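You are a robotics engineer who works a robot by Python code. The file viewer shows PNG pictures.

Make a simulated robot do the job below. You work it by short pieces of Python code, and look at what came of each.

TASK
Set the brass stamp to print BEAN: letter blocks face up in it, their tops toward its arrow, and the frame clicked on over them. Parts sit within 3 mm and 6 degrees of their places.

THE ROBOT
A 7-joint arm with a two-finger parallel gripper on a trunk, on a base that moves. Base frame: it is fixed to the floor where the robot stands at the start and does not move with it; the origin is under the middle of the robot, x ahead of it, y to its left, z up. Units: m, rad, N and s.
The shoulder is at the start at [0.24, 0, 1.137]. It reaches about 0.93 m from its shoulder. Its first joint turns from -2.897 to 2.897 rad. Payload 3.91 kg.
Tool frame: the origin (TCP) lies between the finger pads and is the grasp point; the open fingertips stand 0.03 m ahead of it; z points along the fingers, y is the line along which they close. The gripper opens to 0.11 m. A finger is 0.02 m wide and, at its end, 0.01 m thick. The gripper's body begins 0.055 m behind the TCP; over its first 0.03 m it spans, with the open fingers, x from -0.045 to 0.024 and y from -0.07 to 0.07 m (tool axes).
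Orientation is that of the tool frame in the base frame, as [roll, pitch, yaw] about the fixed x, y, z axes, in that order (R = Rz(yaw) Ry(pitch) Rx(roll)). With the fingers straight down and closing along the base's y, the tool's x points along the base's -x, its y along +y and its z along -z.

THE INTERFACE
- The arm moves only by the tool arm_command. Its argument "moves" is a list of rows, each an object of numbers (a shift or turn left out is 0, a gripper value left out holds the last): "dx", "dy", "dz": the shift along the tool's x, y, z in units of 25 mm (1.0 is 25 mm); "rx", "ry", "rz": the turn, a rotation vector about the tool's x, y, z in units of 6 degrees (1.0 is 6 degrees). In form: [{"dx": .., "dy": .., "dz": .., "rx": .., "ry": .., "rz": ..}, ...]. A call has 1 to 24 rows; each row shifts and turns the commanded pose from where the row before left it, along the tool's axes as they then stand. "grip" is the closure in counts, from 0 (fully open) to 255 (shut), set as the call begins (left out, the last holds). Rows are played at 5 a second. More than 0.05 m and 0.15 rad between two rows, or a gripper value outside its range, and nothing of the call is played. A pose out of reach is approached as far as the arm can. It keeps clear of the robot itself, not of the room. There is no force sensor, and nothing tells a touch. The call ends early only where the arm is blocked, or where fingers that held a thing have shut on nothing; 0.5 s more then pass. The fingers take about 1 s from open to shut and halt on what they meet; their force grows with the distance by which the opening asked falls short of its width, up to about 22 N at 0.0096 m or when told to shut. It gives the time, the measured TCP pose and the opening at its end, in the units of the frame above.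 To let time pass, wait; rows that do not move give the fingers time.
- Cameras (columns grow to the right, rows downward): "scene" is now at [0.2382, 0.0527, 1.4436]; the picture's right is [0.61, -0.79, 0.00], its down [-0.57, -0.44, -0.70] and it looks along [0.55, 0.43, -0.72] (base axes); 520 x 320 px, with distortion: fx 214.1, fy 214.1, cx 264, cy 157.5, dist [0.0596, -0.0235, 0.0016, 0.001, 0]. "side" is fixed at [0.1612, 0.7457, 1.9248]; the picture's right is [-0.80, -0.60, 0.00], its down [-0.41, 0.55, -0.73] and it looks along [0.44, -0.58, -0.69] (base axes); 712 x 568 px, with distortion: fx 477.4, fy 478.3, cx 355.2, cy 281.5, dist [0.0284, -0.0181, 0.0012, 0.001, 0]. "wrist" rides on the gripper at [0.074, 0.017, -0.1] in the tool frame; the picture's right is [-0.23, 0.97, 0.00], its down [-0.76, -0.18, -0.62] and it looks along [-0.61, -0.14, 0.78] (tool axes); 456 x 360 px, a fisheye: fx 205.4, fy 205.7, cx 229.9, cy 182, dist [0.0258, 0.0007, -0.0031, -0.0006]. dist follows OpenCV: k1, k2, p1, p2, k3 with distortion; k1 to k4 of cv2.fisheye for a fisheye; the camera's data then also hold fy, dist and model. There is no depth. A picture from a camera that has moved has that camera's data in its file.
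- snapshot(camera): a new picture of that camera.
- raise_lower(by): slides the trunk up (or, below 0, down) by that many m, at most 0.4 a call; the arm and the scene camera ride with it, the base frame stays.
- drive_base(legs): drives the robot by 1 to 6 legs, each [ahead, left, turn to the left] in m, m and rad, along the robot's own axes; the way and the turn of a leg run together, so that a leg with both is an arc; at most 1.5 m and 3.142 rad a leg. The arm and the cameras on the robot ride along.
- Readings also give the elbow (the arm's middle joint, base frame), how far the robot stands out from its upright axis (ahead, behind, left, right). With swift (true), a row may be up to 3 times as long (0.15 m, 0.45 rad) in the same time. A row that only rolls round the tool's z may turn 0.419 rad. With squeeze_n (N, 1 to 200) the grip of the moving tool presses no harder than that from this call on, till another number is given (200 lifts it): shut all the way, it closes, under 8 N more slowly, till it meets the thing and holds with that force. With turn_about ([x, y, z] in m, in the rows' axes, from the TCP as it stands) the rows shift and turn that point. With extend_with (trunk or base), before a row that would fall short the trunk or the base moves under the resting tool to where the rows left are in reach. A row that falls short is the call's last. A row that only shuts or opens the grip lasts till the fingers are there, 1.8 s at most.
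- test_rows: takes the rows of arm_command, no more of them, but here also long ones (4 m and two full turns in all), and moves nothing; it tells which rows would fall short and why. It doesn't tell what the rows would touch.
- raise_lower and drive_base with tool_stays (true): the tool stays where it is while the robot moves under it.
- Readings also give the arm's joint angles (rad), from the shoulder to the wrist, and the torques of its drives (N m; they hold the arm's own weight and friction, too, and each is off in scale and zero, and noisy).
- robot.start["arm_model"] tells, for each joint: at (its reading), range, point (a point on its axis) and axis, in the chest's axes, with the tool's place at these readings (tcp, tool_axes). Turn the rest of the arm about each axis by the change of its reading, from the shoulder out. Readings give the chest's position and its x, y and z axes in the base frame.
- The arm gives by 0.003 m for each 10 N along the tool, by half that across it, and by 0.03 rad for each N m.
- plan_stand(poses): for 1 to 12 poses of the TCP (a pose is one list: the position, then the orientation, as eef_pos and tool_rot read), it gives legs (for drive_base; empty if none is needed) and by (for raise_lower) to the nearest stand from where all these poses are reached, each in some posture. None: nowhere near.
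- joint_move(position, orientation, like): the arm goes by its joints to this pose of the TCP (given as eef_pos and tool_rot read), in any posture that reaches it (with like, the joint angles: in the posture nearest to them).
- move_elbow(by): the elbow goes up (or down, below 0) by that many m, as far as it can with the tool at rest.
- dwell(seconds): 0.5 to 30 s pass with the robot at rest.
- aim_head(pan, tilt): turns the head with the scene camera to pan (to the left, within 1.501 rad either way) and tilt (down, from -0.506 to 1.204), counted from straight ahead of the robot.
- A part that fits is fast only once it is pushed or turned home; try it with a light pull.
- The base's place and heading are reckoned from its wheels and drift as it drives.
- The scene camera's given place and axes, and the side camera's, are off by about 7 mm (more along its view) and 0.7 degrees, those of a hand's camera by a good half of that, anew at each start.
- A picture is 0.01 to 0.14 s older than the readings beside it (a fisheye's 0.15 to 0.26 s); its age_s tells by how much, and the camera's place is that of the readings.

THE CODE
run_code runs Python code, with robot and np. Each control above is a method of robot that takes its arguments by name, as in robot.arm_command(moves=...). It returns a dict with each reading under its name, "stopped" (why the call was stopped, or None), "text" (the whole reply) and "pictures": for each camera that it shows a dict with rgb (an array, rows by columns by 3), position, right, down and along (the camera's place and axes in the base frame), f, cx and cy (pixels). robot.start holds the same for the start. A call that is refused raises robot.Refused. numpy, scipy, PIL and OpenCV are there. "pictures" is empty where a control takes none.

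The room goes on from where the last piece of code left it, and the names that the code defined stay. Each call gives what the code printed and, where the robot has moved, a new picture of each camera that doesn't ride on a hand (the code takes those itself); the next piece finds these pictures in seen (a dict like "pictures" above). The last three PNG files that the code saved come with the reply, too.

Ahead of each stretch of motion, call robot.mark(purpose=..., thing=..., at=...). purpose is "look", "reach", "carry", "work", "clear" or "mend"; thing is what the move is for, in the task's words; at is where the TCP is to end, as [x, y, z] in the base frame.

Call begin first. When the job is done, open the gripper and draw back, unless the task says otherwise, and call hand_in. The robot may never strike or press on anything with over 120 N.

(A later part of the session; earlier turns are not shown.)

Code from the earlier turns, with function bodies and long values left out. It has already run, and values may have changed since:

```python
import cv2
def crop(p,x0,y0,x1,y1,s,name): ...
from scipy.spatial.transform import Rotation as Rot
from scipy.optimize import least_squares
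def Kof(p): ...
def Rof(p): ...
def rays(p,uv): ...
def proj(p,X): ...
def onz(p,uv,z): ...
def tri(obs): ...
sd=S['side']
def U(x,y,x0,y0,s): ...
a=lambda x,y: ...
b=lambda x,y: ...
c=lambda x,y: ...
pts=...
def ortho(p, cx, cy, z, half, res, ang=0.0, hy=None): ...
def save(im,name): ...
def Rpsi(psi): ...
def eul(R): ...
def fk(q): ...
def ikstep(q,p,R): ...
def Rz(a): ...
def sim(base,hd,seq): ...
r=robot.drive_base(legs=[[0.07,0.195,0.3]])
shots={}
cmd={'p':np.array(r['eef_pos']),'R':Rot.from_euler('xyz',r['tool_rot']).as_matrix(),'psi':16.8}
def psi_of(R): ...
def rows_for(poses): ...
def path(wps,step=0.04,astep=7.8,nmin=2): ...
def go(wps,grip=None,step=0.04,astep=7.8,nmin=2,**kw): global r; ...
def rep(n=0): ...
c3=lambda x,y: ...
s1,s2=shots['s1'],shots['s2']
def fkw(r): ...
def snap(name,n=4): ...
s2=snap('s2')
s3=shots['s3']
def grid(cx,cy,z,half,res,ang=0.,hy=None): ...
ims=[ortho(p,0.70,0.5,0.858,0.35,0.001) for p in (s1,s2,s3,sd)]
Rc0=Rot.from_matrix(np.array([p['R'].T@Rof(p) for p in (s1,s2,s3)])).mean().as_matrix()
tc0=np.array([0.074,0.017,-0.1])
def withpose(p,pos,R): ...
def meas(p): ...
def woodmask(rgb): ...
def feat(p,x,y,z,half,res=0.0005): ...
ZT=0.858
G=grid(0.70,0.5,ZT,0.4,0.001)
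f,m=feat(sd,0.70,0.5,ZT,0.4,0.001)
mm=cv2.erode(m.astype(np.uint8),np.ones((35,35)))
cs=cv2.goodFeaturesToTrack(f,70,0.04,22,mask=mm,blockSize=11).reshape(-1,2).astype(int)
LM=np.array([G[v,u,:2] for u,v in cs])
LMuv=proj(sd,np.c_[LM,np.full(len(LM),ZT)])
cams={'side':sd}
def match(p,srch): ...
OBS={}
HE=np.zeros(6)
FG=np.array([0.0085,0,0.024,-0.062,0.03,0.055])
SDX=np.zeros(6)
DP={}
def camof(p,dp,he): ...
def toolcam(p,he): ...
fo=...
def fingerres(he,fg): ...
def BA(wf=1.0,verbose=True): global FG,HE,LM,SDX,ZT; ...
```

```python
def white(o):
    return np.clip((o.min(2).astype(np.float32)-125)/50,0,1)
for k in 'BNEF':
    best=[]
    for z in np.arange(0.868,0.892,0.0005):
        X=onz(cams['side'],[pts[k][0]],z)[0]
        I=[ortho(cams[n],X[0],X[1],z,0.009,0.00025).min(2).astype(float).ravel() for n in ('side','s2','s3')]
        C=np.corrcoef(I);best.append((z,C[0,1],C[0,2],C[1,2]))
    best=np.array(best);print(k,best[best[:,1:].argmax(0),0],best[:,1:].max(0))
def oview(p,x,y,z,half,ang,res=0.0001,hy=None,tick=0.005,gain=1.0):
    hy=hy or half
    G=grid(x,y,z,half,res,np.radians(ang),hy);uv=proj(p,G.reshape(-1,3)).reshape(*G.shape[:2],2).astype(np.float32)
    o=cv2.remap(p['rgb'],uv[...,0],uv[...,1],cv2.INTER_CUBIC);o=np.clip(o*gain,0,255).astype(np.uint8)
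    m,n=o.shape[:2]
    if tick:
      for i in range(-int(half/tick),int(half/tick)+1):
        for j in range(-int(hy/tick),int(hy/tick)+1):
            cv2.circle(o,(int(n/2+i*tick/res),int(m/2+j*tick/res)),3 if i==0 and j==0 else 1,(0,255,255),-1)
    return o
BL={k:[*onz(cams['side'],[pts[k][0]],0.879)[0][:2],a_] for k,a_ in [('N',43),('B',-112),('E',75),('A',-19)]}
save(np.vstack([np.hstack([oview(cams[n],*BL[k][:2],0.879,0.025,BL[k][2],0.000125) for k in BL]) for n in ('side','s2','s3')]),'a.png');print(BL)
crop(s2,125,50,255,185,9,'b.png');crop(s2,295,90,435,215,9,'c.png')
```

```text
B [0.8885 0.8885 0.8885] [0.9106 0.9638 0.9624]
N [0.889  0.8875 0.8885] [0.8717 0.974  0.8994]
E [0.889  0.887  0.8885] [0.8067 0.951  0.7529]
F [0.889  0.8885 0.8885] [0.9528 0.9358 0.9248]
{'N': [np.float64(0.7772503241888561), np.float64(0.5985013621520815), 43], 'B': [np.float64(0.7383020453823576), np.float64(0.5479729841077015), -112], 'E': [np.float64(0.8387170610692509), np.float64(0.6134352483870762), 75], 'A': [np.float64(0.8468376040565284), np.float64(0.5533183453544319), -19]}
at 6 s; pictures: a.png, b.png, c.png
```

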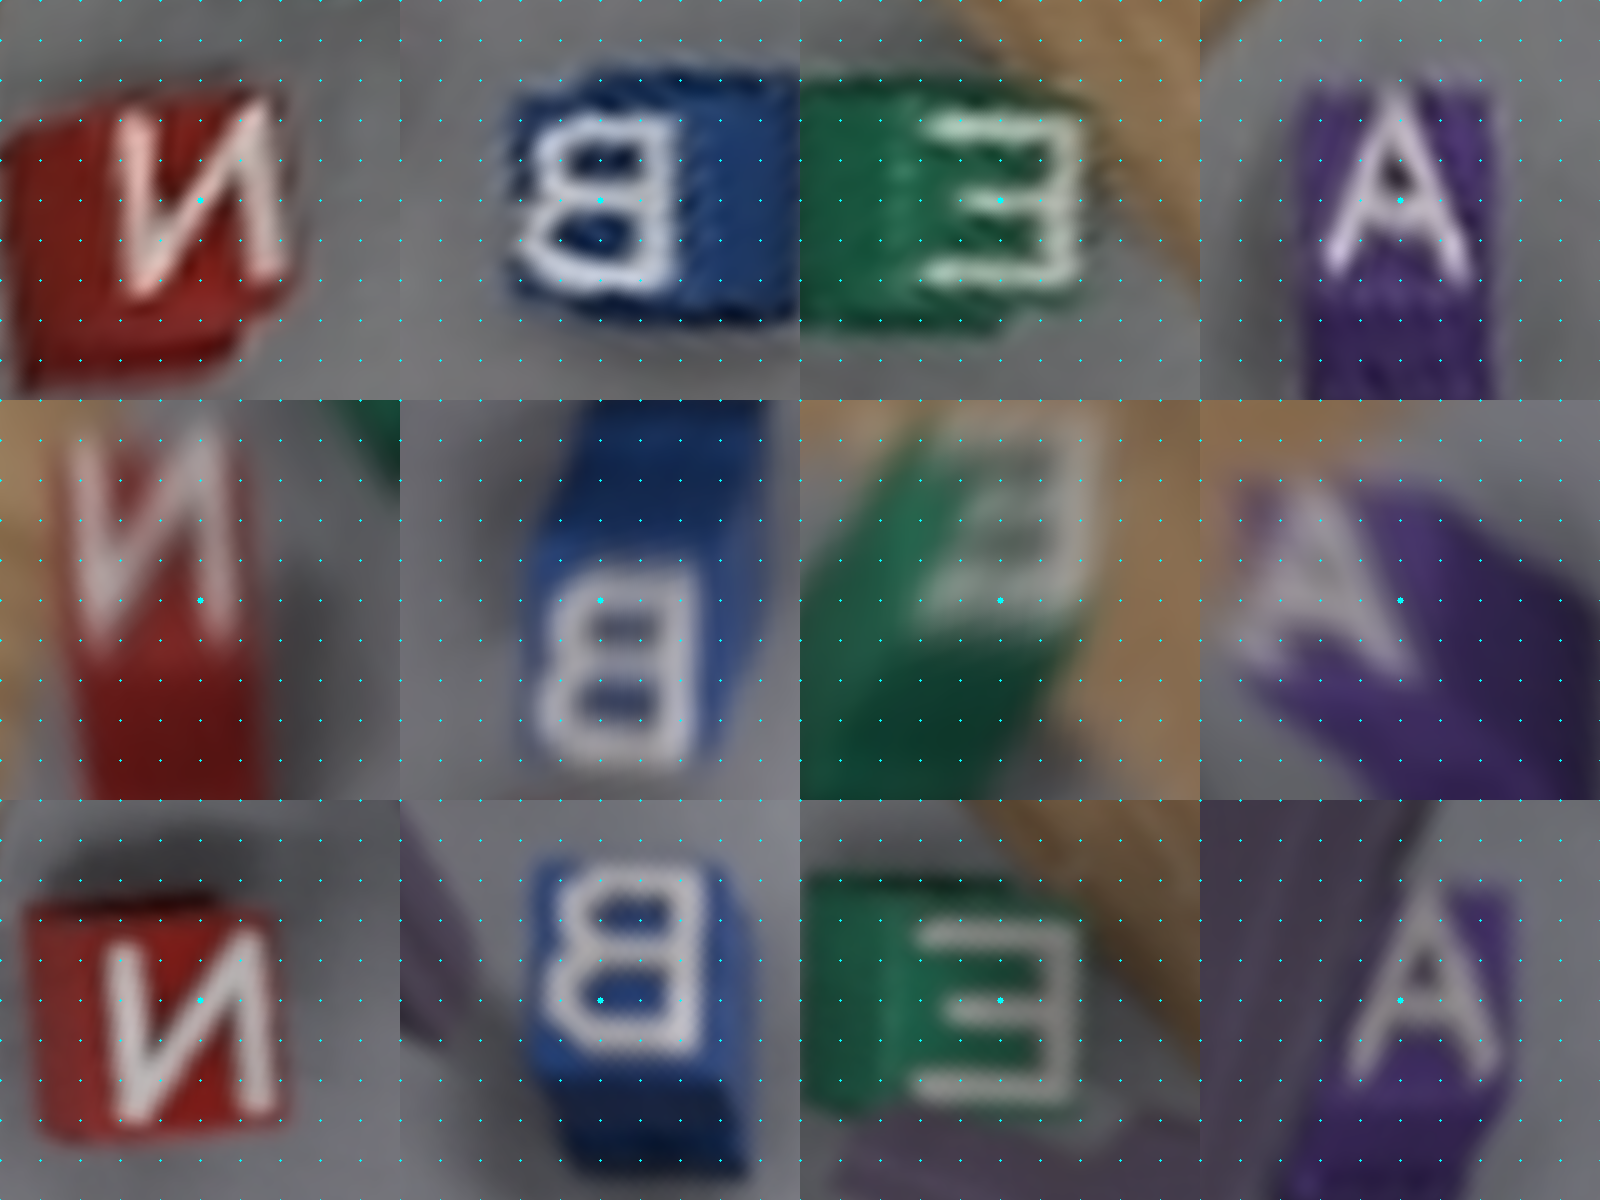

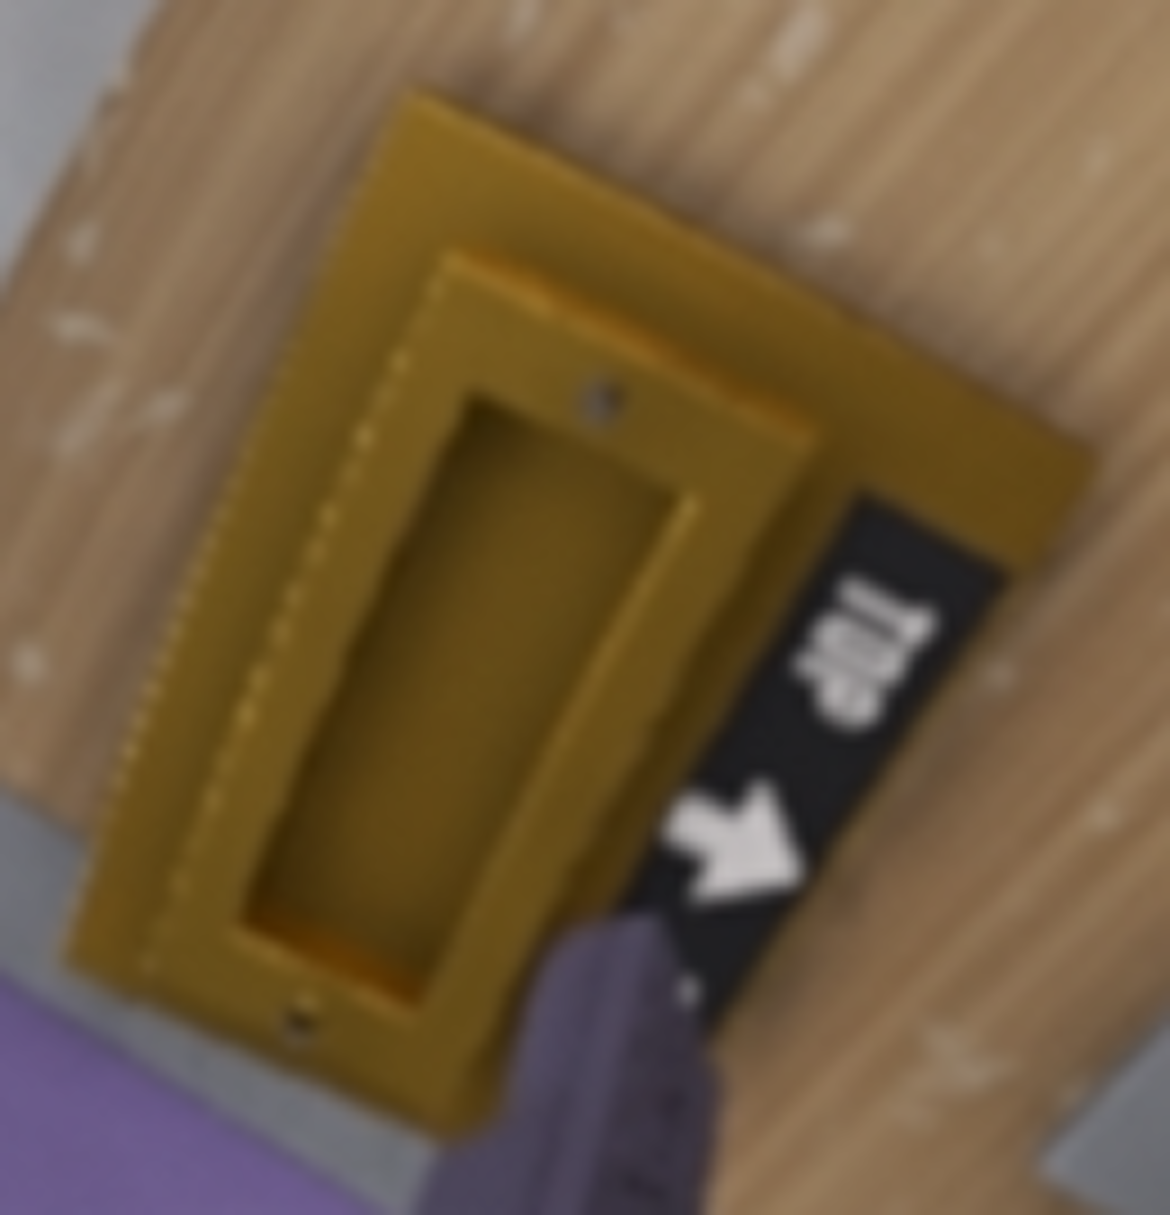

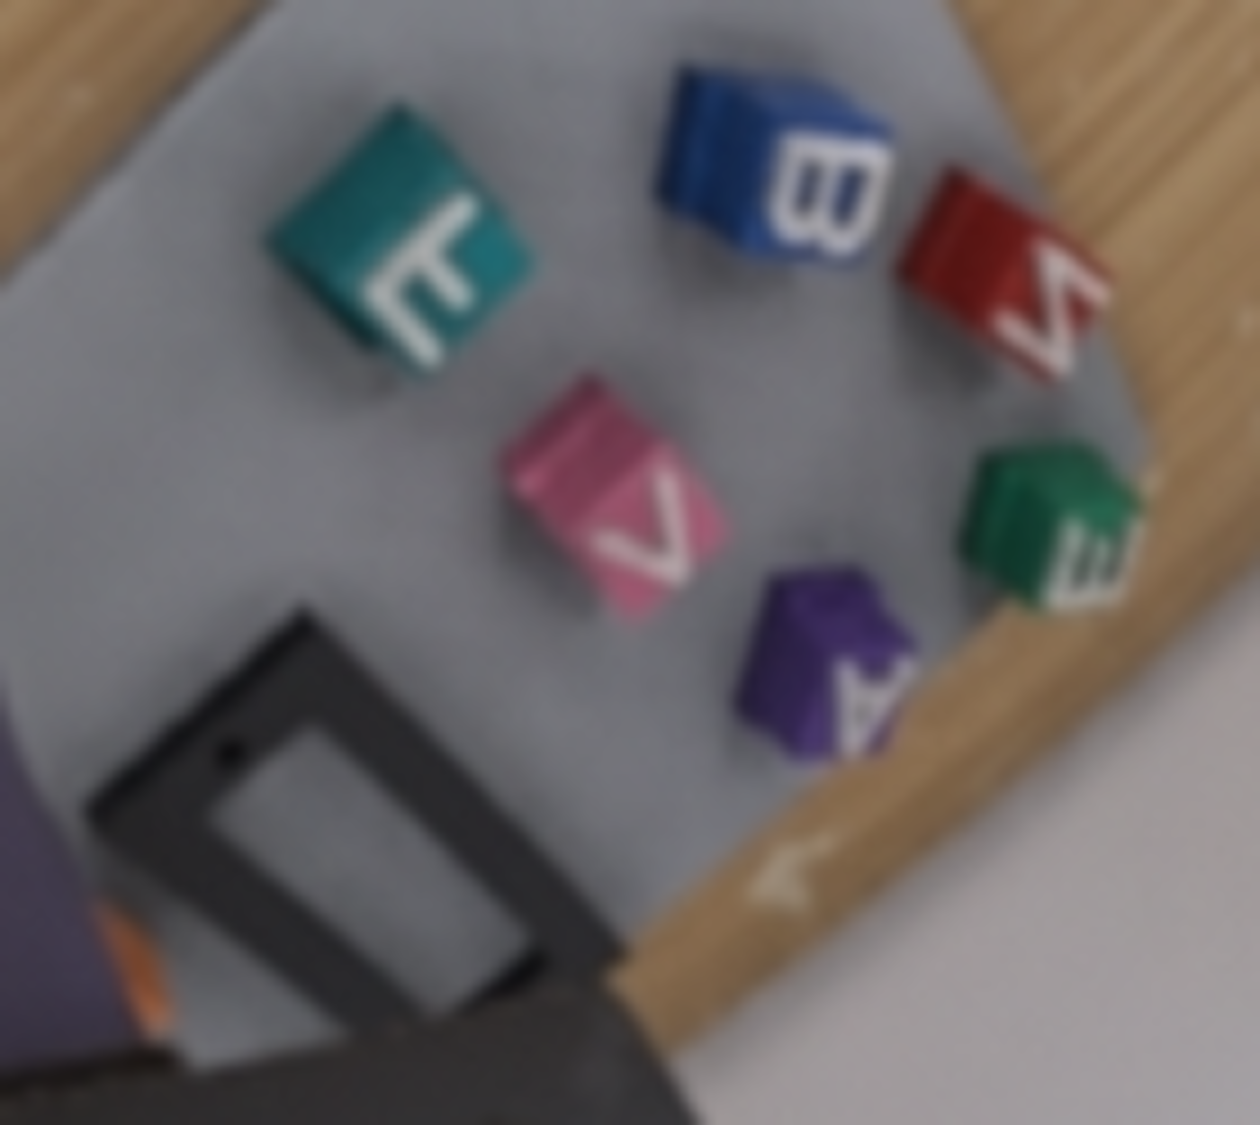

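```python
def Robj(ang):  # columns: right, up, z ; ang = direction of 'up'
    a_=np.radians(ang);return np.array([[np.sin(a_),np.cos(a_),0],[-np.cos(a_),np.sin(a_),0],[0,0,1.]])
STK={'N':[[(-1,1),(-1,-1),(1,1),(1,-1)]],'A':[[(-1,-1),(0,1),(1,-1)],[(-.6,-.25),(.6,-.25)]],'E':[[(-1,1),(1,1),(1,-1),(-1,-1)],[(1,0),(-.5,0)]],
'B':[[(1,1),(1,-1),(-.5,-1),(-1,-.7),(-1,-.3),(-.5,0),(1,0)],[(1,1),(-.4,1),(-.8,.75),(-.8,.25),(-.4,0)]],'F':[[(-1,1),(1,1),(1,-1)],[(1,0),(-.5,0)]],'V':[[(-1,1),(0,-1),(1,1)]]}
class Patch:
    def __init__(s,cam,X,margin=5,ss=4,mask=None,sig=0.9):
        uv=proj(cam,X);H,W=cam['rgb'].shape[:2]
        s.x0,s.y0=np.maximum(np.floor(uv.min(0)-margin).astype(int),0);s.x1,s.y1=np.minimum(np.ceil(uv.max(0)+margin).astype(int),[W,H])
        s.img=cam['rgb'][s.y0:s.y1,s.x0:s.x1].astype(np.float32);s.h,s.w=s.img.shape[:2];s.ss=ss;s.sig=sig;s.cam=cam
        uu,vv=np.meshgrid(s.x0-.5+(np.arange(s.w*ss)+.5)/ss,s.y0-.5+(np.arange(s.h*ss)+.5)/ss)
        rg=np.random.default_rng(0);uv=np.c_[uu.ravel(),vv.ravel()]+rg.uniform(-.5,.5,(uu.size,2))/ss
        s.d=rays(cam,uv).astype(np.float32);s.o=cam['position']
        s.m=np.ones((s.h,s.w),bool) if mask is None else mask[s.y0:s.y1,s.x0:s.x1].copy()
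    def resid(s,lab,lum=0.4,keep=False):
        lab=lab.reshape(s.h*s.ss,s.w*s.ss);A=[]
        for l in np.unique(lab):
            A.append(cv2.GaussianBlur(cv2.resize((lab==l).astype(np.float32),(s.w,s.h),interpolation=cv2.INTER_AREA),(0,0),s.sig).ravel())
        A=np.array(A,float).T;m=s.m.ravel();Y=s.img.reshape(-1,3)
        C=np.linalg.solve(A[m].T@A[m]+0.05*np.eye(A.shape[1]),A[m].T@Y[m]+0.05*Y[m].mean(0));e=A[m]@C-Y[m]
        if keep: s.syn=(A@C).reshape(s.h,s.w,3)
        L=e.mean(1,keepdims=True);return (e-L+lum*L).ravel()
    def show(s,H=400):
        im=np.vstack([s.img*(0.4+0.6*s.m[...,None]),s.syn]);f=H/s.h
        return cv2.resize(np.clip(im,0,255).astype(np.uint8),(int(s.w*f),2*H),interpolation=cv2.INTER_CUBIC)
def cast(pt,pos,R,boxes,lab=None,tb=None,l0=1):
    o=(R.T@(pt.o-pos)).astype(np.float32);d=(pt.d@R.astype(np.float32)).T;inv=1/(d+1e-12)
    if lab is None: lab=np.zeros(d.shape[1],np.int16);tb=np.full(d.shape[1],9,np.float32)
    for i,(lo,hi) in enumerate(boxes):
        t1=(np.float32(lo)-o)[:,None]*inv;t2=(np.float32(hi)-o)[:,None]*inv;tn=np.minimum(t1,t2);t=tn.max(0)
        h=np.nonzero((t<np.maximum(t1,t2).min(0))&(t<tb)&(t>0))[0];tb[h]=t[h];lab[h]=l0+3*i+tn[:,h].argmax(0)
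    return lab,tb,o,d
def castblock(pt,k,pos,R,D,lab=None,tb=None,l0=1): # pos = centre of the letter face
    W,L,l,H,h1,hl,a_,b_,sw,W2=D/1000
    lab,tb,o,d=cast(pt,pos,R,[((-W/2,-L/2,-H),(W/2,L/2,-H+h1)),((-W2/2,-l/2,-H+h1),(W2/2,l/2,-hl))],lab,tb,l0)
    for zz in (0,-hl*0.5):
        t=(zz-o[2])/d[2];x=o[0]+t*d[0];y=o[1]+t*d[1];ii=np.nonzero((abs(x)<.012)&(abs(y)<.014)&(t<=tb))[0];Q=np.c_[x[ii],y[ii]];hit=np.zeros(len(ii),bool)
        for pl in STK[k]:
            pl=np.array(pl)*[a_,b_]
            for u,v in zip(pl[:-1],pl[1:]):
                tt=np.clip((Q-u)@(v-u)/((v-u)@(v-u)),0,1);hit|=((Q-u-tt[:,None]*(v-u))**2).sum(1)<(sw/2)**2
        lab[ii[hit]]=l0+6;tb[ii[hit]]=t[ii[hit]]
    return lab,tb
def corners(pos,R,hx,hy,z0,z1): return np.array([pos+R@np.array([i*hx,j*hy,z]) for i in (-1,1) for j in (-1,1) for z in (z0,z1)])
def hullmask(cam,X,dil):
    m=np.zeros(cam['rgb'].shape[:2],np.uint8);cv2.fillConvexPoly(m,cv2.convexHull(proj(cam,X).round().astype(np.int32)),1)
    return cv2.dilate(m,cv2.getStructuringElement(cv2.MORPH_ELLIPSE,(2*dil+1,2*dil+1)))>0
def fingermask(p,dil=3):
    tcam=toolcam(p,HE);w_=p['width']/2;m=np.zeros((360,456),bool)
    for sg in (-1,1):
        m|=hullmask(tcam,[(x*hx,sg*(w_+y),z) for x in (-1,1) for (y,z,hx) in [(0,.03,.009),(.008,.03,.009),(0,-.055,.01),(.012,-.055,.01)]],dil)
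        m|=hullmask(tcam,[(x*.01,sg*(w_+y),z) for x in (-1,1) for (y,z) in [(0,.005),(.016,.005),(0,-.055),(.017,-.055)]],dil)
    b_=np.zeros((360,456),np.uint8);cv2.fillPoly(b_,[np.array([(100,232),(200,222),(280,209),(366,195),(420,300),(420,360),(70,360)])],1)
    return m|(b_>0)
BL={k:np.array([*onz(cams['side'],[pts[k][0]],0.8885)[0][:2],a_]) for k,a_ in [('N',47),('B',-113),('E',74),('A',-19),('F',-66),('V',205)]}
def bpatch(k,n,z=0.8885):
    X=corners(np.r_[BL[k][:2],z],Robj(BL[k][2]),.0115,.015,-.032,0);m=hullmask(cams[n],X,4)
    if n!='side': m&=~fingermask(shots[n])
    return Patch(cams[n],X,mask=m,sig=0.6 if n=='side' else 0.95,ss=5 if n=='side' else 4)
PT=[(k,bpatch(k,n)) for k,n in [('N','s3'),('N','s2'),('N','side'),('B','s3'),('B','s2'),('B','side'),('F','s3'),('F','s2'),('F','side')]]
D=np.array([22.5,30,24,31.5,12,1,7,8.5,3,22.4]);ks=['N','B','F']
def lm(f,x,h,it=8):
    x=np.array(x,float);e=f(x)
    for _ in range(it):
        J=np.array([(f(x+h*v)-f(x-h*v))/(2*h) for v in np.eye(len(x))]).T
        dx=-np.linalg.solve(J.T@J+20*np.eye(len(x)),J.T@e);best=None
        for s_ in (2,1,.5,.2):
            e2=f(x+s_*dx)
            if e2@e2<e@e and (best is None or e2@e2<best[0]): best=(e2@e2,s_,e2)
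        if best is None: break
        x=x+best[1]*dx;e=best[2]
        if np.abs(best[1]*dx).max()<0.02: break
    return x,np.sqrt((e**2).mean())
def f(x,keep=False):
    o=[]
    for k,pt in PT:
        v=x[11+3*ks.index(k):][:3];o.append(pt.resid(castblock(pt,k,np.r_[v[:2],x[10]]/1000,Robj(v[2]),x[:10])[0],keep=keep))
    return np.concatenate(o)
import time;t0=time.time()
x,e=lm(f,np.r_[D,888.5,np.concatenate([BL[k]*[1000,1000,1] for k in ks])],0.25);print(x,e,time.time()-t0)
f(x,True);D=x[:10];ZL=x[10]/1000
for i,k in enumerate(ks): BL[k]=x[11+3*i:][:3]/[1000,1000,1]
save(np.hstack([pt.show(200) for k,pt in PT]),'a.png')
```

```text
[  25.7267   31.9922   26.6074   27.1323    6.8688    3.5045    7.4383    9.2177    3.4732   23.532   889.2172  771.9663  600.1372   47.5258
  733.5185  549.7137 -113.9218  723.0641  480.3452  -64.9793] 5.8366842267377645 14.37721037864685
at 6 s; pictures: a.png
```

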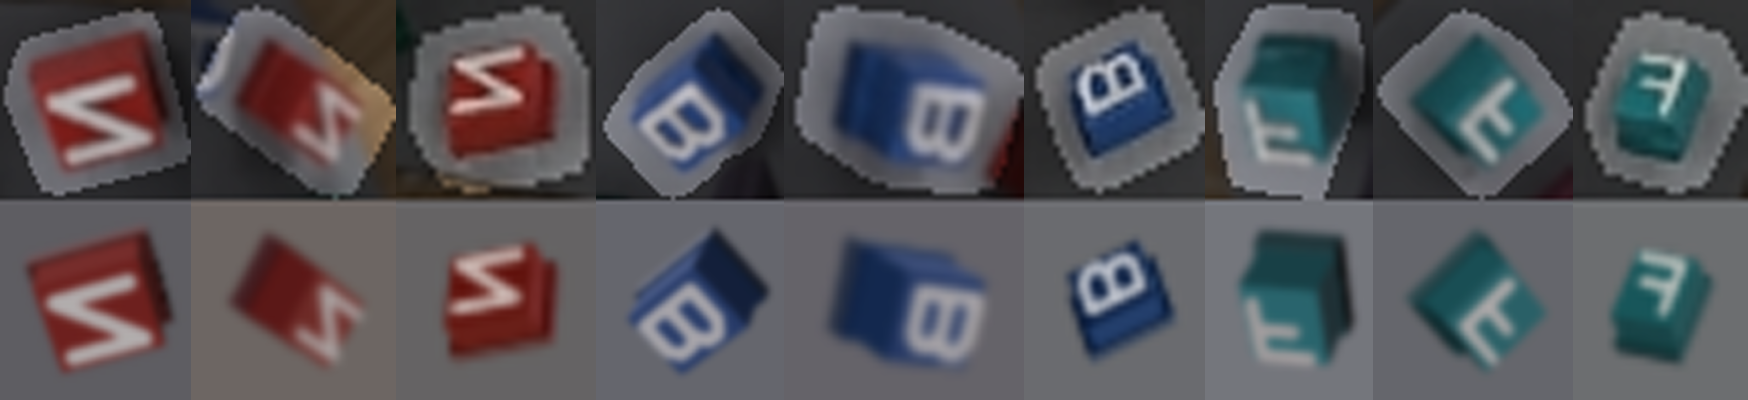

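```python
HUE={'N':1,'B':110,'E':76,'A':132,'F':91,'V':168}
def foreign(rgb,k):
    h=cv2.cvtColor(rgb,cv2.COLOR_RGB2HSV).astype(int);dh=np.abs((h[...,0]-HUE[k]+90)%180-90)
    return cv2.dilate(((h[...,1]>55)&(dh>11)).astype(np.uint8),np.ones((3,3)))>0
def bpatch(k,n,z=0.8885):
    X=corners(np.r_[BL[k][:2],z],Robj(BL[k][2]),.0115,.015,-.03,0);m=hullmask(cams[n],X,3)&~foreign(cams[n]['rgb'],k)
    if n!='side': m&=~fingermask(shots[n])
    return Patch(cams[n],X,mask=m,sig=0.6 if n=='side' else 0.95,ss=5 if n=='side' else 4)
PT=[(k,bpatch(k,n)) for k,n in [('N','s3'),('N','s2'),('N','side'),('B','s3'),('B','s2'),('B','side'),('F','s3'),('F','s2'),('F','side')]]
def f(x,keep=False):
    o=[];d=x[:10].copy();d[9]=d[0]-0.01
    for k,pt in PT:
        v=x[11+3*ks.index(k):][:3];o.append(pt.resid(castblock(pt,k,np.r_[v[:2],x[10]]/1000,Robj(v[2]),d)[0],lum=0.15,keep=keep))
    return np.concatenate(o)
x,e=lm(f,np.r_[23.5,31,25,29,10,1.5,7.4,9.2,3.4,23.5,888.8,np.concatenate([BL[k]*[1000,1000,1] for k in ks])],0.25,12);print(x,e)
f(x,True);D=x[:10].copy();D[9]=D[0]-.01;ZL=x[10]/1000
for i,k in enumerate(ks): BL[k]=x[11+3*i:][:3]/[1000,1000,1]
save(np.hstack([pt.show(200) for k,pt in PT]),'a.png')
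print('tray',tri([(cams['s1'],c3(1025,381)),(cams['s2'],c3(1108,131)),(cams['s3'],c3(350,282)),(cams['side'],a(612,820))]))
b9=lambda x,y:U(x,y,125,50,9);b12=lambda x,y:U(x,y,275,365,12)
for k,u2,us in [('pkNL',(470,392),(556,637)),('pkFL',(692,494),(400,622)),('pkNR',(236,922),(622,228)),('pkFR',(420,1012),(466,212)),('oNL',(445,262),(603,708)),('oFL',(815,440),(332,686)),('oNR',(143,985),(680,160)),('bNL',(408,92),(676,812)),('bFL',(1102,456),(138,768)),('bNR',(62,962),(766,152)),('arrow',(808,875),(225,422)),('lab',(862,490),(287,682)),('pinL',(600,398),(464,652)),('pinR',(300,1022),(553,182))]:
    print(k,*tri([(cams['s2'],b9(*u2)),(cams['side'],b12(*us))]))
crop(s3,52,190,132,256,14,'b.png')
save(np.vstack([oview(cams[n],0.648,0.270,0.872,0.095,31,0.000125,hy=0.035,gain=1.4) for n in ('s2','side','s3')]),'c.png')
```

```text
[  23.7021   32.277    26.1292   26.6933    8.181     3.7637    7.2926    9.0378    4.3195   23.5     889.1528  771.9018  600.1483   47.7268
  733.4916  549.8045 -113.8027  722.8752  480.2617  -64.2057] 2.6658879852364135
tray (array([0.6432, 0.5593, 0.8609]), [array([-0.3, -0. ]), array([0.5, 0. ]), array([-0.2, -0.4]), array([ 0.1, -0.1])])
pkNL [0.6034 0.3027 0.8729] [array([ 0.1, -0. ]), array([ 0., -0.])]
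pkFL [0.6303 0.3213 0.8758] [array([-0.8,  0. ]), array([-0.4,  0.2])]
pkNR [0.6546 0.2188 0.8718] [array([-0.1,  0.4]), array([0. , 0.3])]
pkFR [0.6839 0.2361 0.8721] [array([-0.1,  0.6]), array([0.1, 0.3])]
oNL [0.5863 0.3089 0.8715] [array([-0.1,  0. ]), array([-0.1,  0.1])]
oFL [0.6316 0.3402 0.8764] [array([-0.6, -0.1]), array([-0.3,  0.1])]
oNR [0.6543 0.199  0.8751] [array([-0. ,  0.1]), array([0. , 0.1])]
bNL [0.5633 0.3147 0.8633] [array([-0.3,  0.1]), array([-0.1,  0.1])]
bFL [0.6541 0.3732 0.8679] [array([0.1, 0.1]), array([0., 0.])]
bNR [0.6462 0.1795 0.8632] [array([ 0. , -0.1]), array([-0., -0.])]
arrow [0.691  0.306  0.8734] [array([-0., -0.]), array([-0., -0.])]
lab [0.6432 0.341  0.8673] [array([-0.2, -0. ]), array([-0.1,  0. ])]
pinL [0.6121 0.3204 0.8825] [array([ 0.1, -0. ]), array([ 0., -0.])]
pinR [0.6729 0.2201 0.8761] [array([ 0. , -0.2]), array([-0. , -0.1])]
at 6 s; pictures: a.png, b.png, c.png
```

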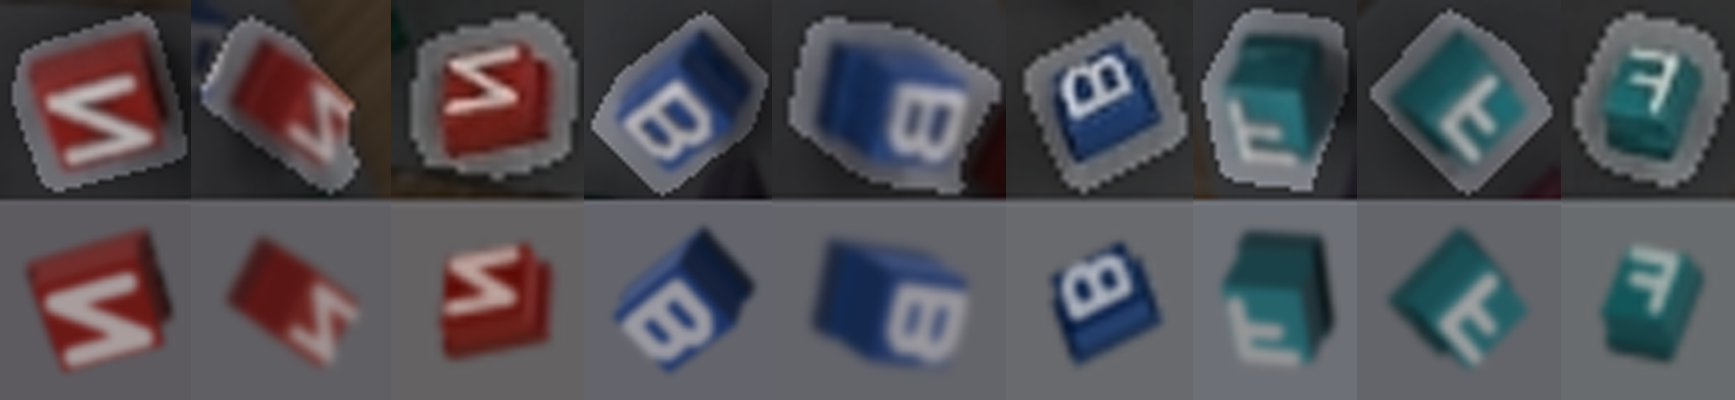

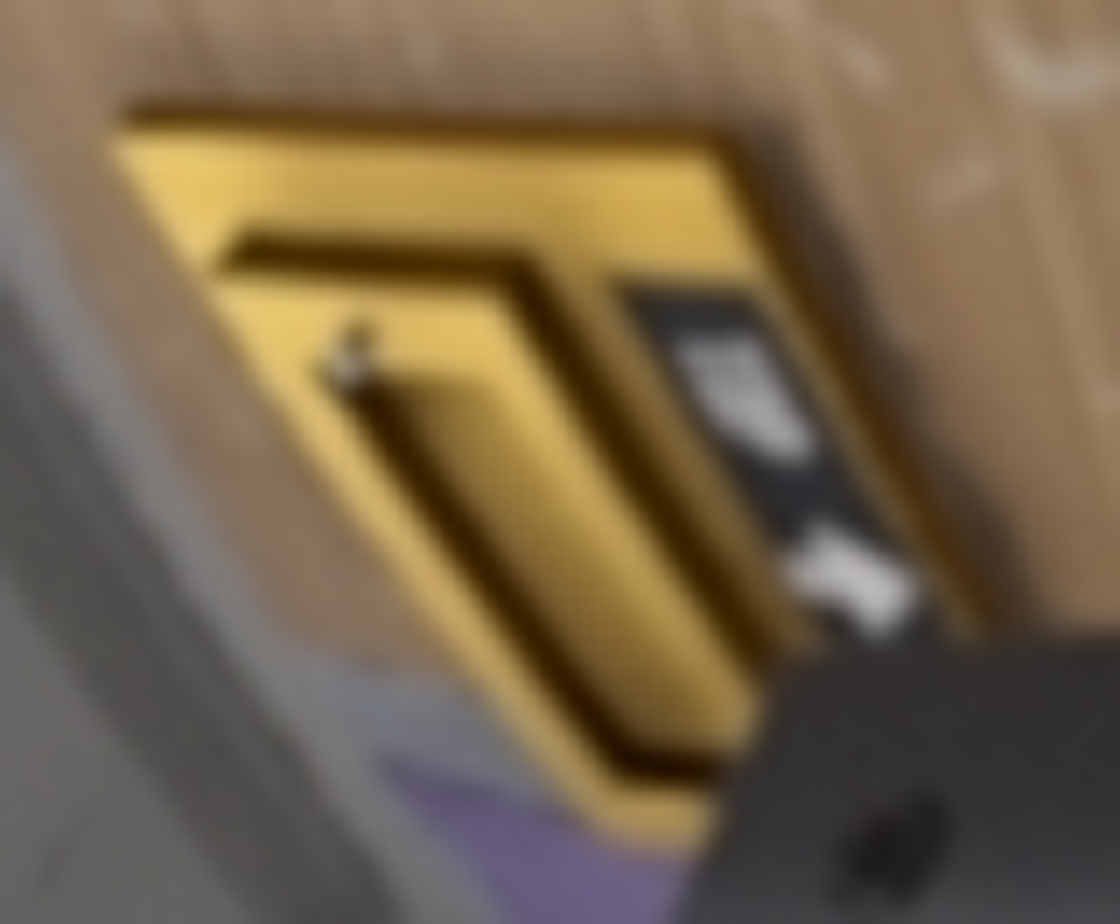

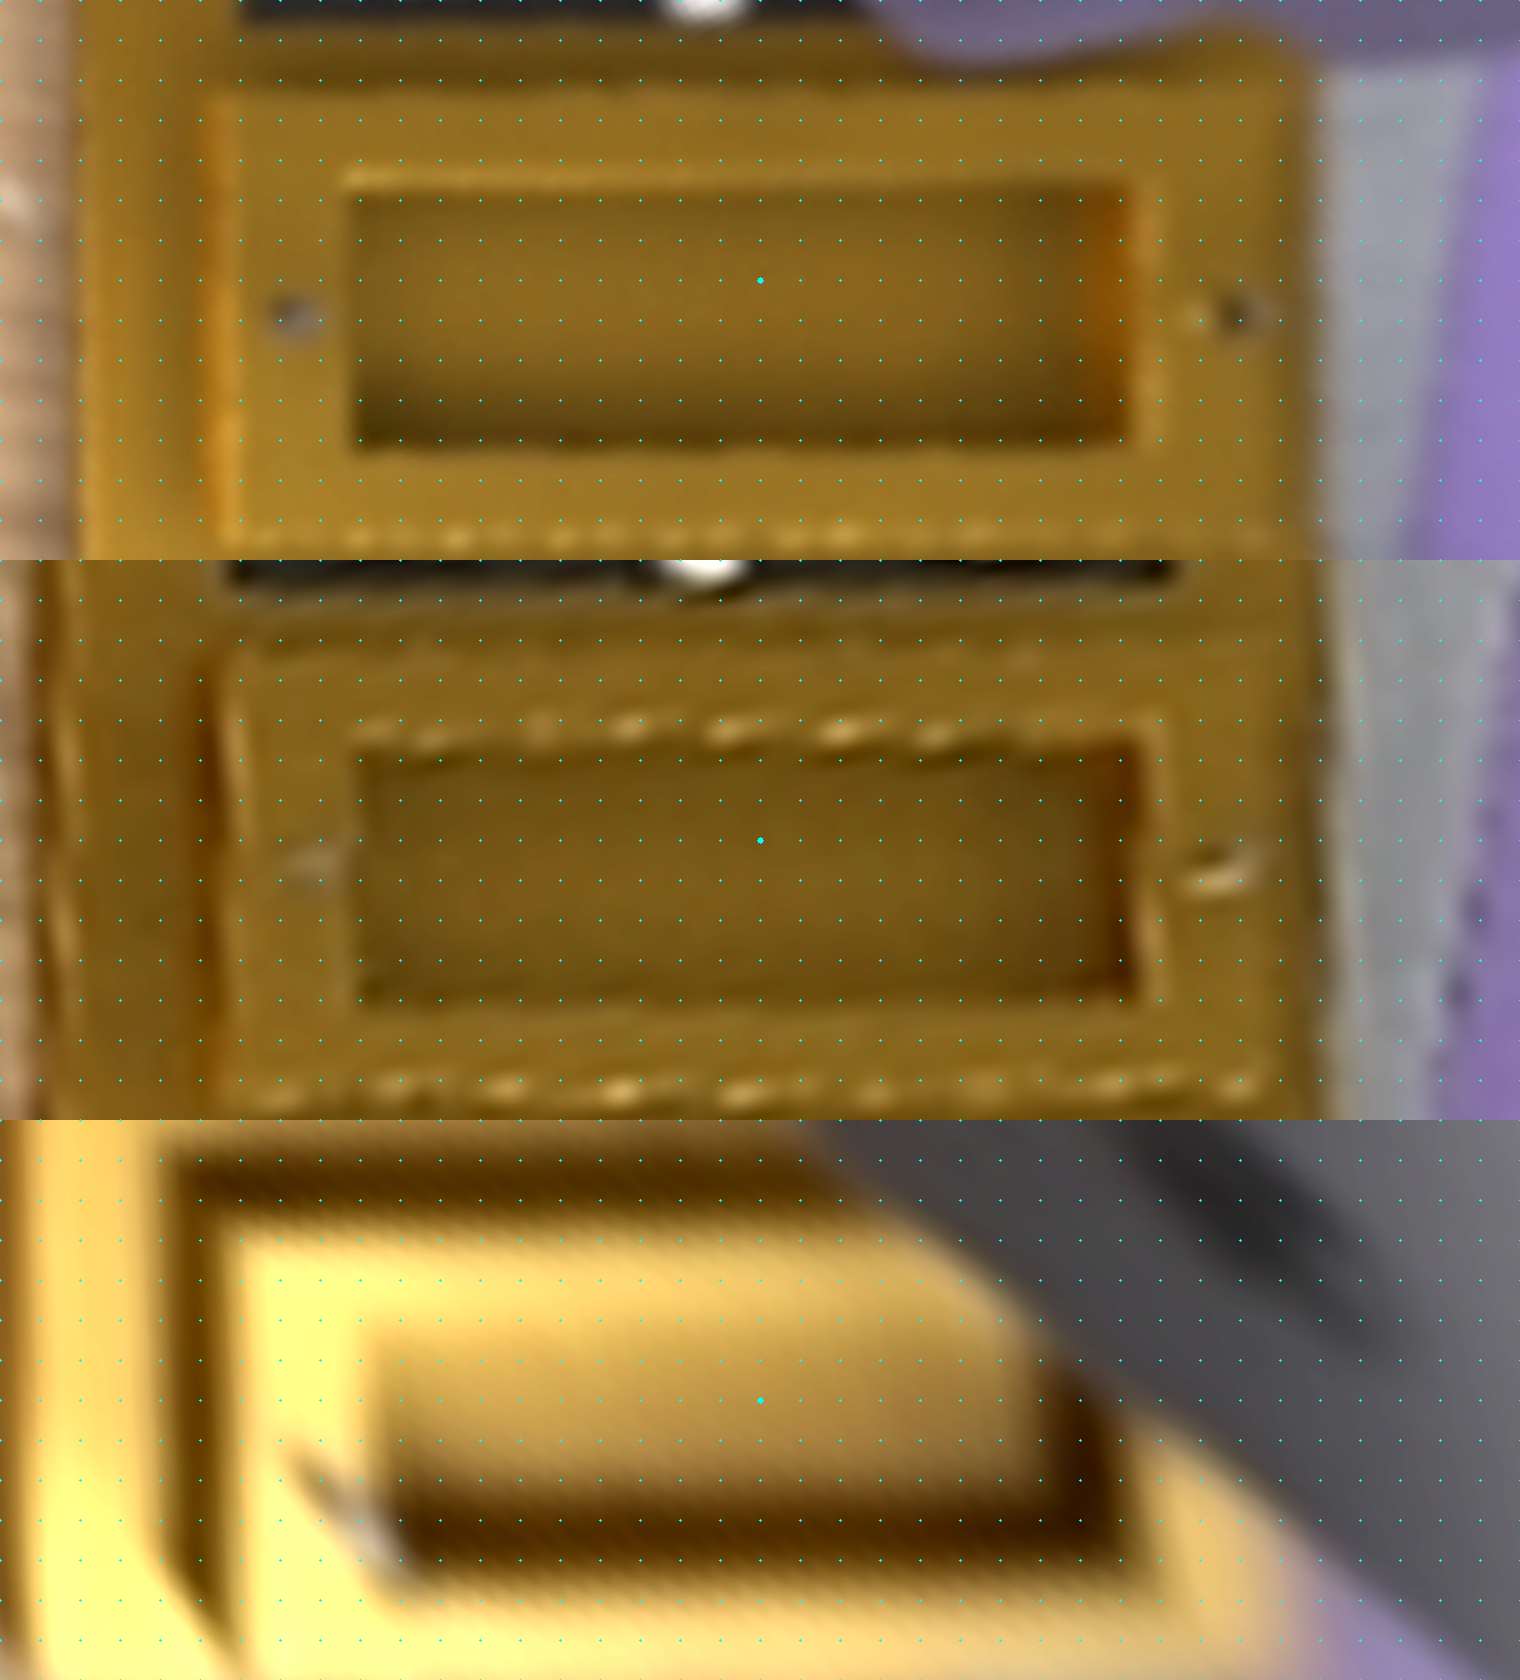

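```python
ST=np.r_[(np.array([0.648,0.270,0])+Robj(31)@np.array([-0.0021,-0.0046,0]))[:2],31.4];print('stamp',ST)
def locate(n):
    p=shots[n];dp=np.zeros(6)
    for srch in (0.006,0.002):
        OBS[n]=match(camof(p,dp,HE),srch)
        if not OBS[n]: break
        X=np.c_[LM,np.full(len(LM),ZT)][[i for i,_ in OBS[n]]];uv=np.array([u for _,u in OBS[n]])
        def res(d):
            e=(proj(camof(p,d,HE),X)-uv).ravel()/0.2
            return np.r_[d[:3]/0.0008,d[3:]/0.002,np.sign(e)*np.sqrt(4*np.log1p(e*e/4))]
        dp=least_squares(res,dp,x_scale=0.001).x
    DP[n]=dp;c_=cams[n]=camof(p,dp,HE)
    print(n,'marks',len(OBS[n]),'rms',np.sqrt(((proj(c_,X)-uv)**2).mean()).round(2) if OBS[n] else None,'dp',(dp*1000).round(1),'\n TCP',c_['T'],'-cmd',((c_['T']-cmd['p'])*1000).round(1),'psi',psi_of(c_['TR']).round(2),'z',c_['TR'][:,2])
    return c_
def snap(name,n=3):
    L=[robot.snapshot(camera='wrist')['pictures']['wrist'] for i in range(n)]
    p=dict(L[-1]);p['rgb']=np.mean([x['rgb'] for x in L],0).round().astype(np.uint8)
    p['tcp']=np.array(r['eef_pos']);p['R']=Rot.from_euler('xyz',r['tool_rot']).as_matrix();p['width']=r['width'];p['r']={k:v for k,v in r.items() if k!='pictures'};p['cmd']=dict(cmd);shots[name]=p
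    return locate(name)
off=cams['s3']['T']-cmd['p'];print(off)
robot.mark(purpose='reach',thing='letter block N',at=[0.772,0.600,0.903])
go([(BL['N'][0]-off[0],BL['N'][1]-off[1],0.935,-42.5),(BL['N'][0]-off[0],BL['N'][1]-off[1],0.903,-42.5)],grip=160,step=0.022)
c_=snap('gN0');crop(c_,130,70,330,240,6,'a.png')
```

```text
stamp [ 0.643   0.2694 31.4   ]
[0.0006 0.0018 0.0007]
rows 5 t 8.0 pos [0.771, 0.6009, 0.904] err mm [-0.3  2.6  1. ] psi -42.32 z [-0.0003 -0.0033 -1.    ] w 0.0412 
 q [0.407, 1.662, -1.754, 1.398, -1.449, 1.41, -1.134] tq [1.18, 17.88, 7.36, -1.99, -0.01, -0.03, -0.04] chest [0.1761, 0.2489, 1.1364] None
gN0 marks 20 rms 0.13 dp [ 0.3  1.4 -1.9 -0.7  0.6 -1.9] 
 TCP [0.7722 0.6018 0.9025] -cmd [ 0.9  3.5 -0.5] psi -42.37 z [-0.0005 -0.0033 -1.    ]
at 8 s; pictures: scene, side, a.png
```

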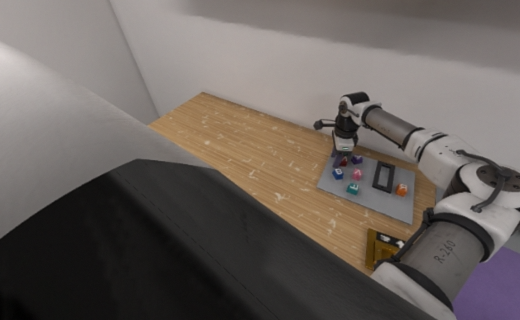

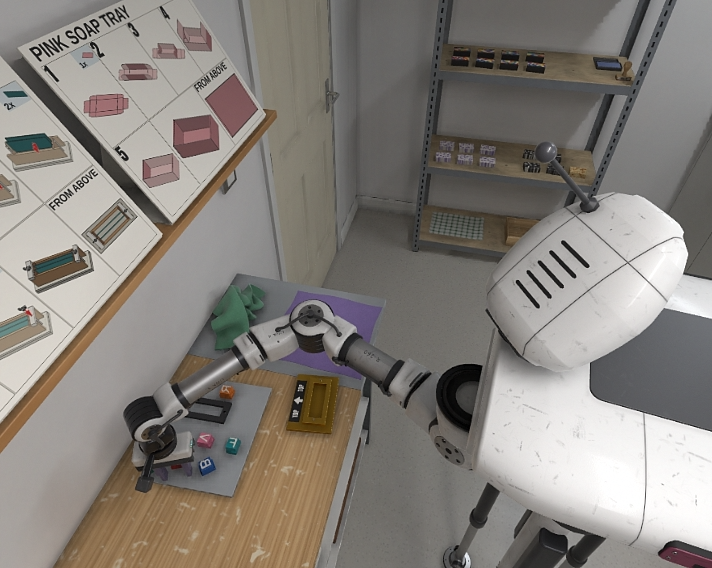

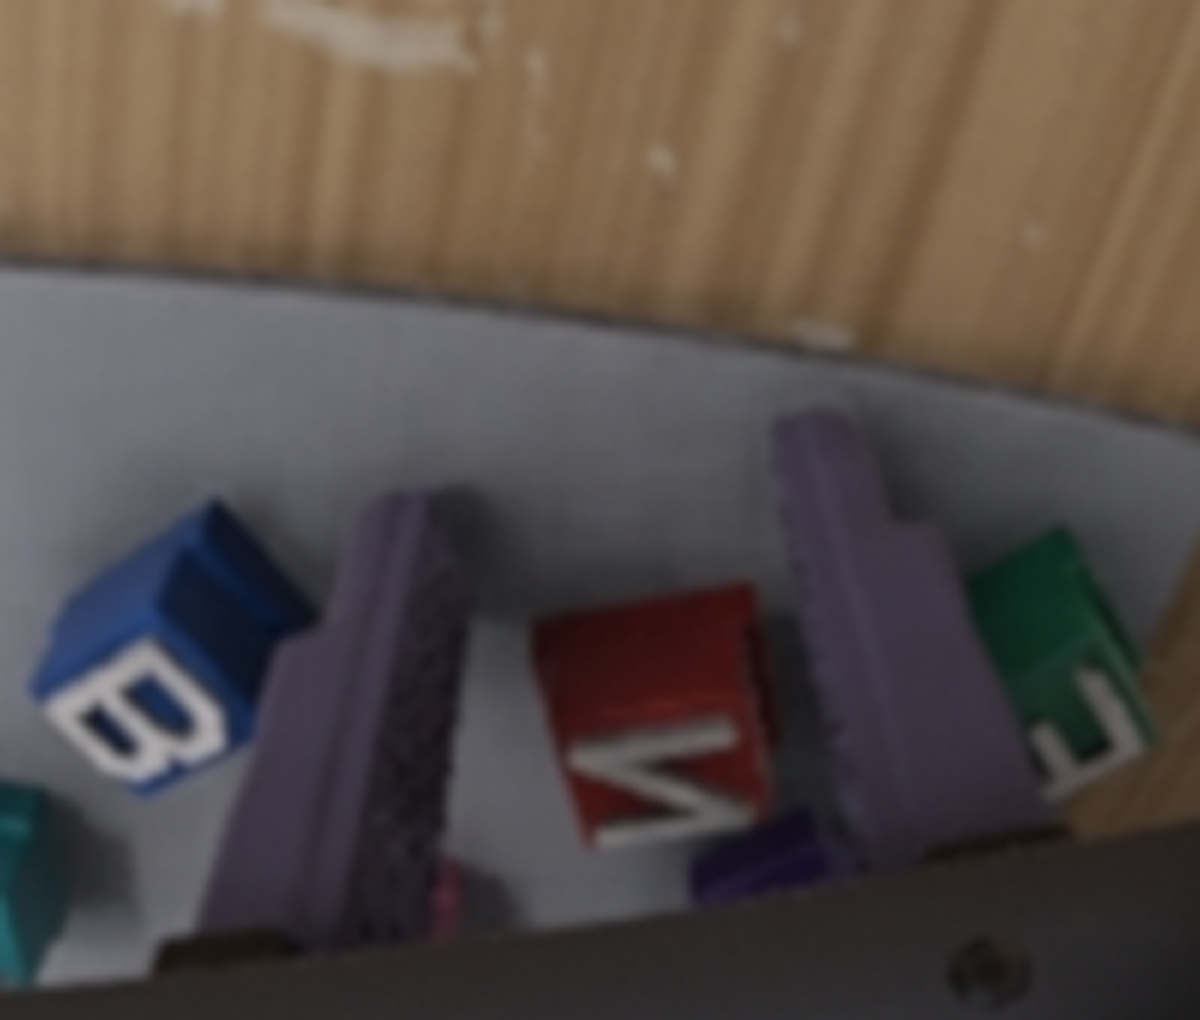

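```python
def wire(cam,objs,x0,y0,x1,y1,s,name=None,gain=1.):
    im=cv2.resize(np.ascontiguousarray(cam['rgb'][y0:y1,x0:x1]),None,fx=s,fy=s,interpolation=cv2.INTER_CUBIC);im=np.clip(im*gain,0,255).astype(np.uint8)
    for X in objs:
        X=np.array(X);X=np.vstack([np.linspace(u,v,8) for u,v in zip(X,np.roll(X,-1,0))]);uv=(proj(cam,X)-[x0,y0]+.5)*s-.5
        cv2.polylines(im,[(uv*16).astype(np.int32)],False,(0,255,255),1,cv2.LINE_AA,4)
    if name: save(im,name)
    return im
def rect(pos,R,hx,hy,z): return [pos+R@np.array([i*hx,j*hy,z]) for i,j in [(-1,-1),(1,-1),(1,1),(-1,1)]]
def bw(pos,R): return [rect(pos,R,.012,.016,-.0275),rect(pos,R,.012,.013,-.0015)]
ob=sum([bw(np.r_[BL[k][:2],0.8885],Robj(BL[k][2])) for k in BL],[])
wire(c_,ob,100,50,360,240,5,'a.png')
sn=dict(cams['side']);sn['rgb']=seen['side']['rgb']
wire(sn,ob,120,420,250,505,10,'b.png');crop(seen['scene'],315,125,385,200,12,'c.png')
```

```text
at 8 s; pictures: a.png, b.png, c.png
```

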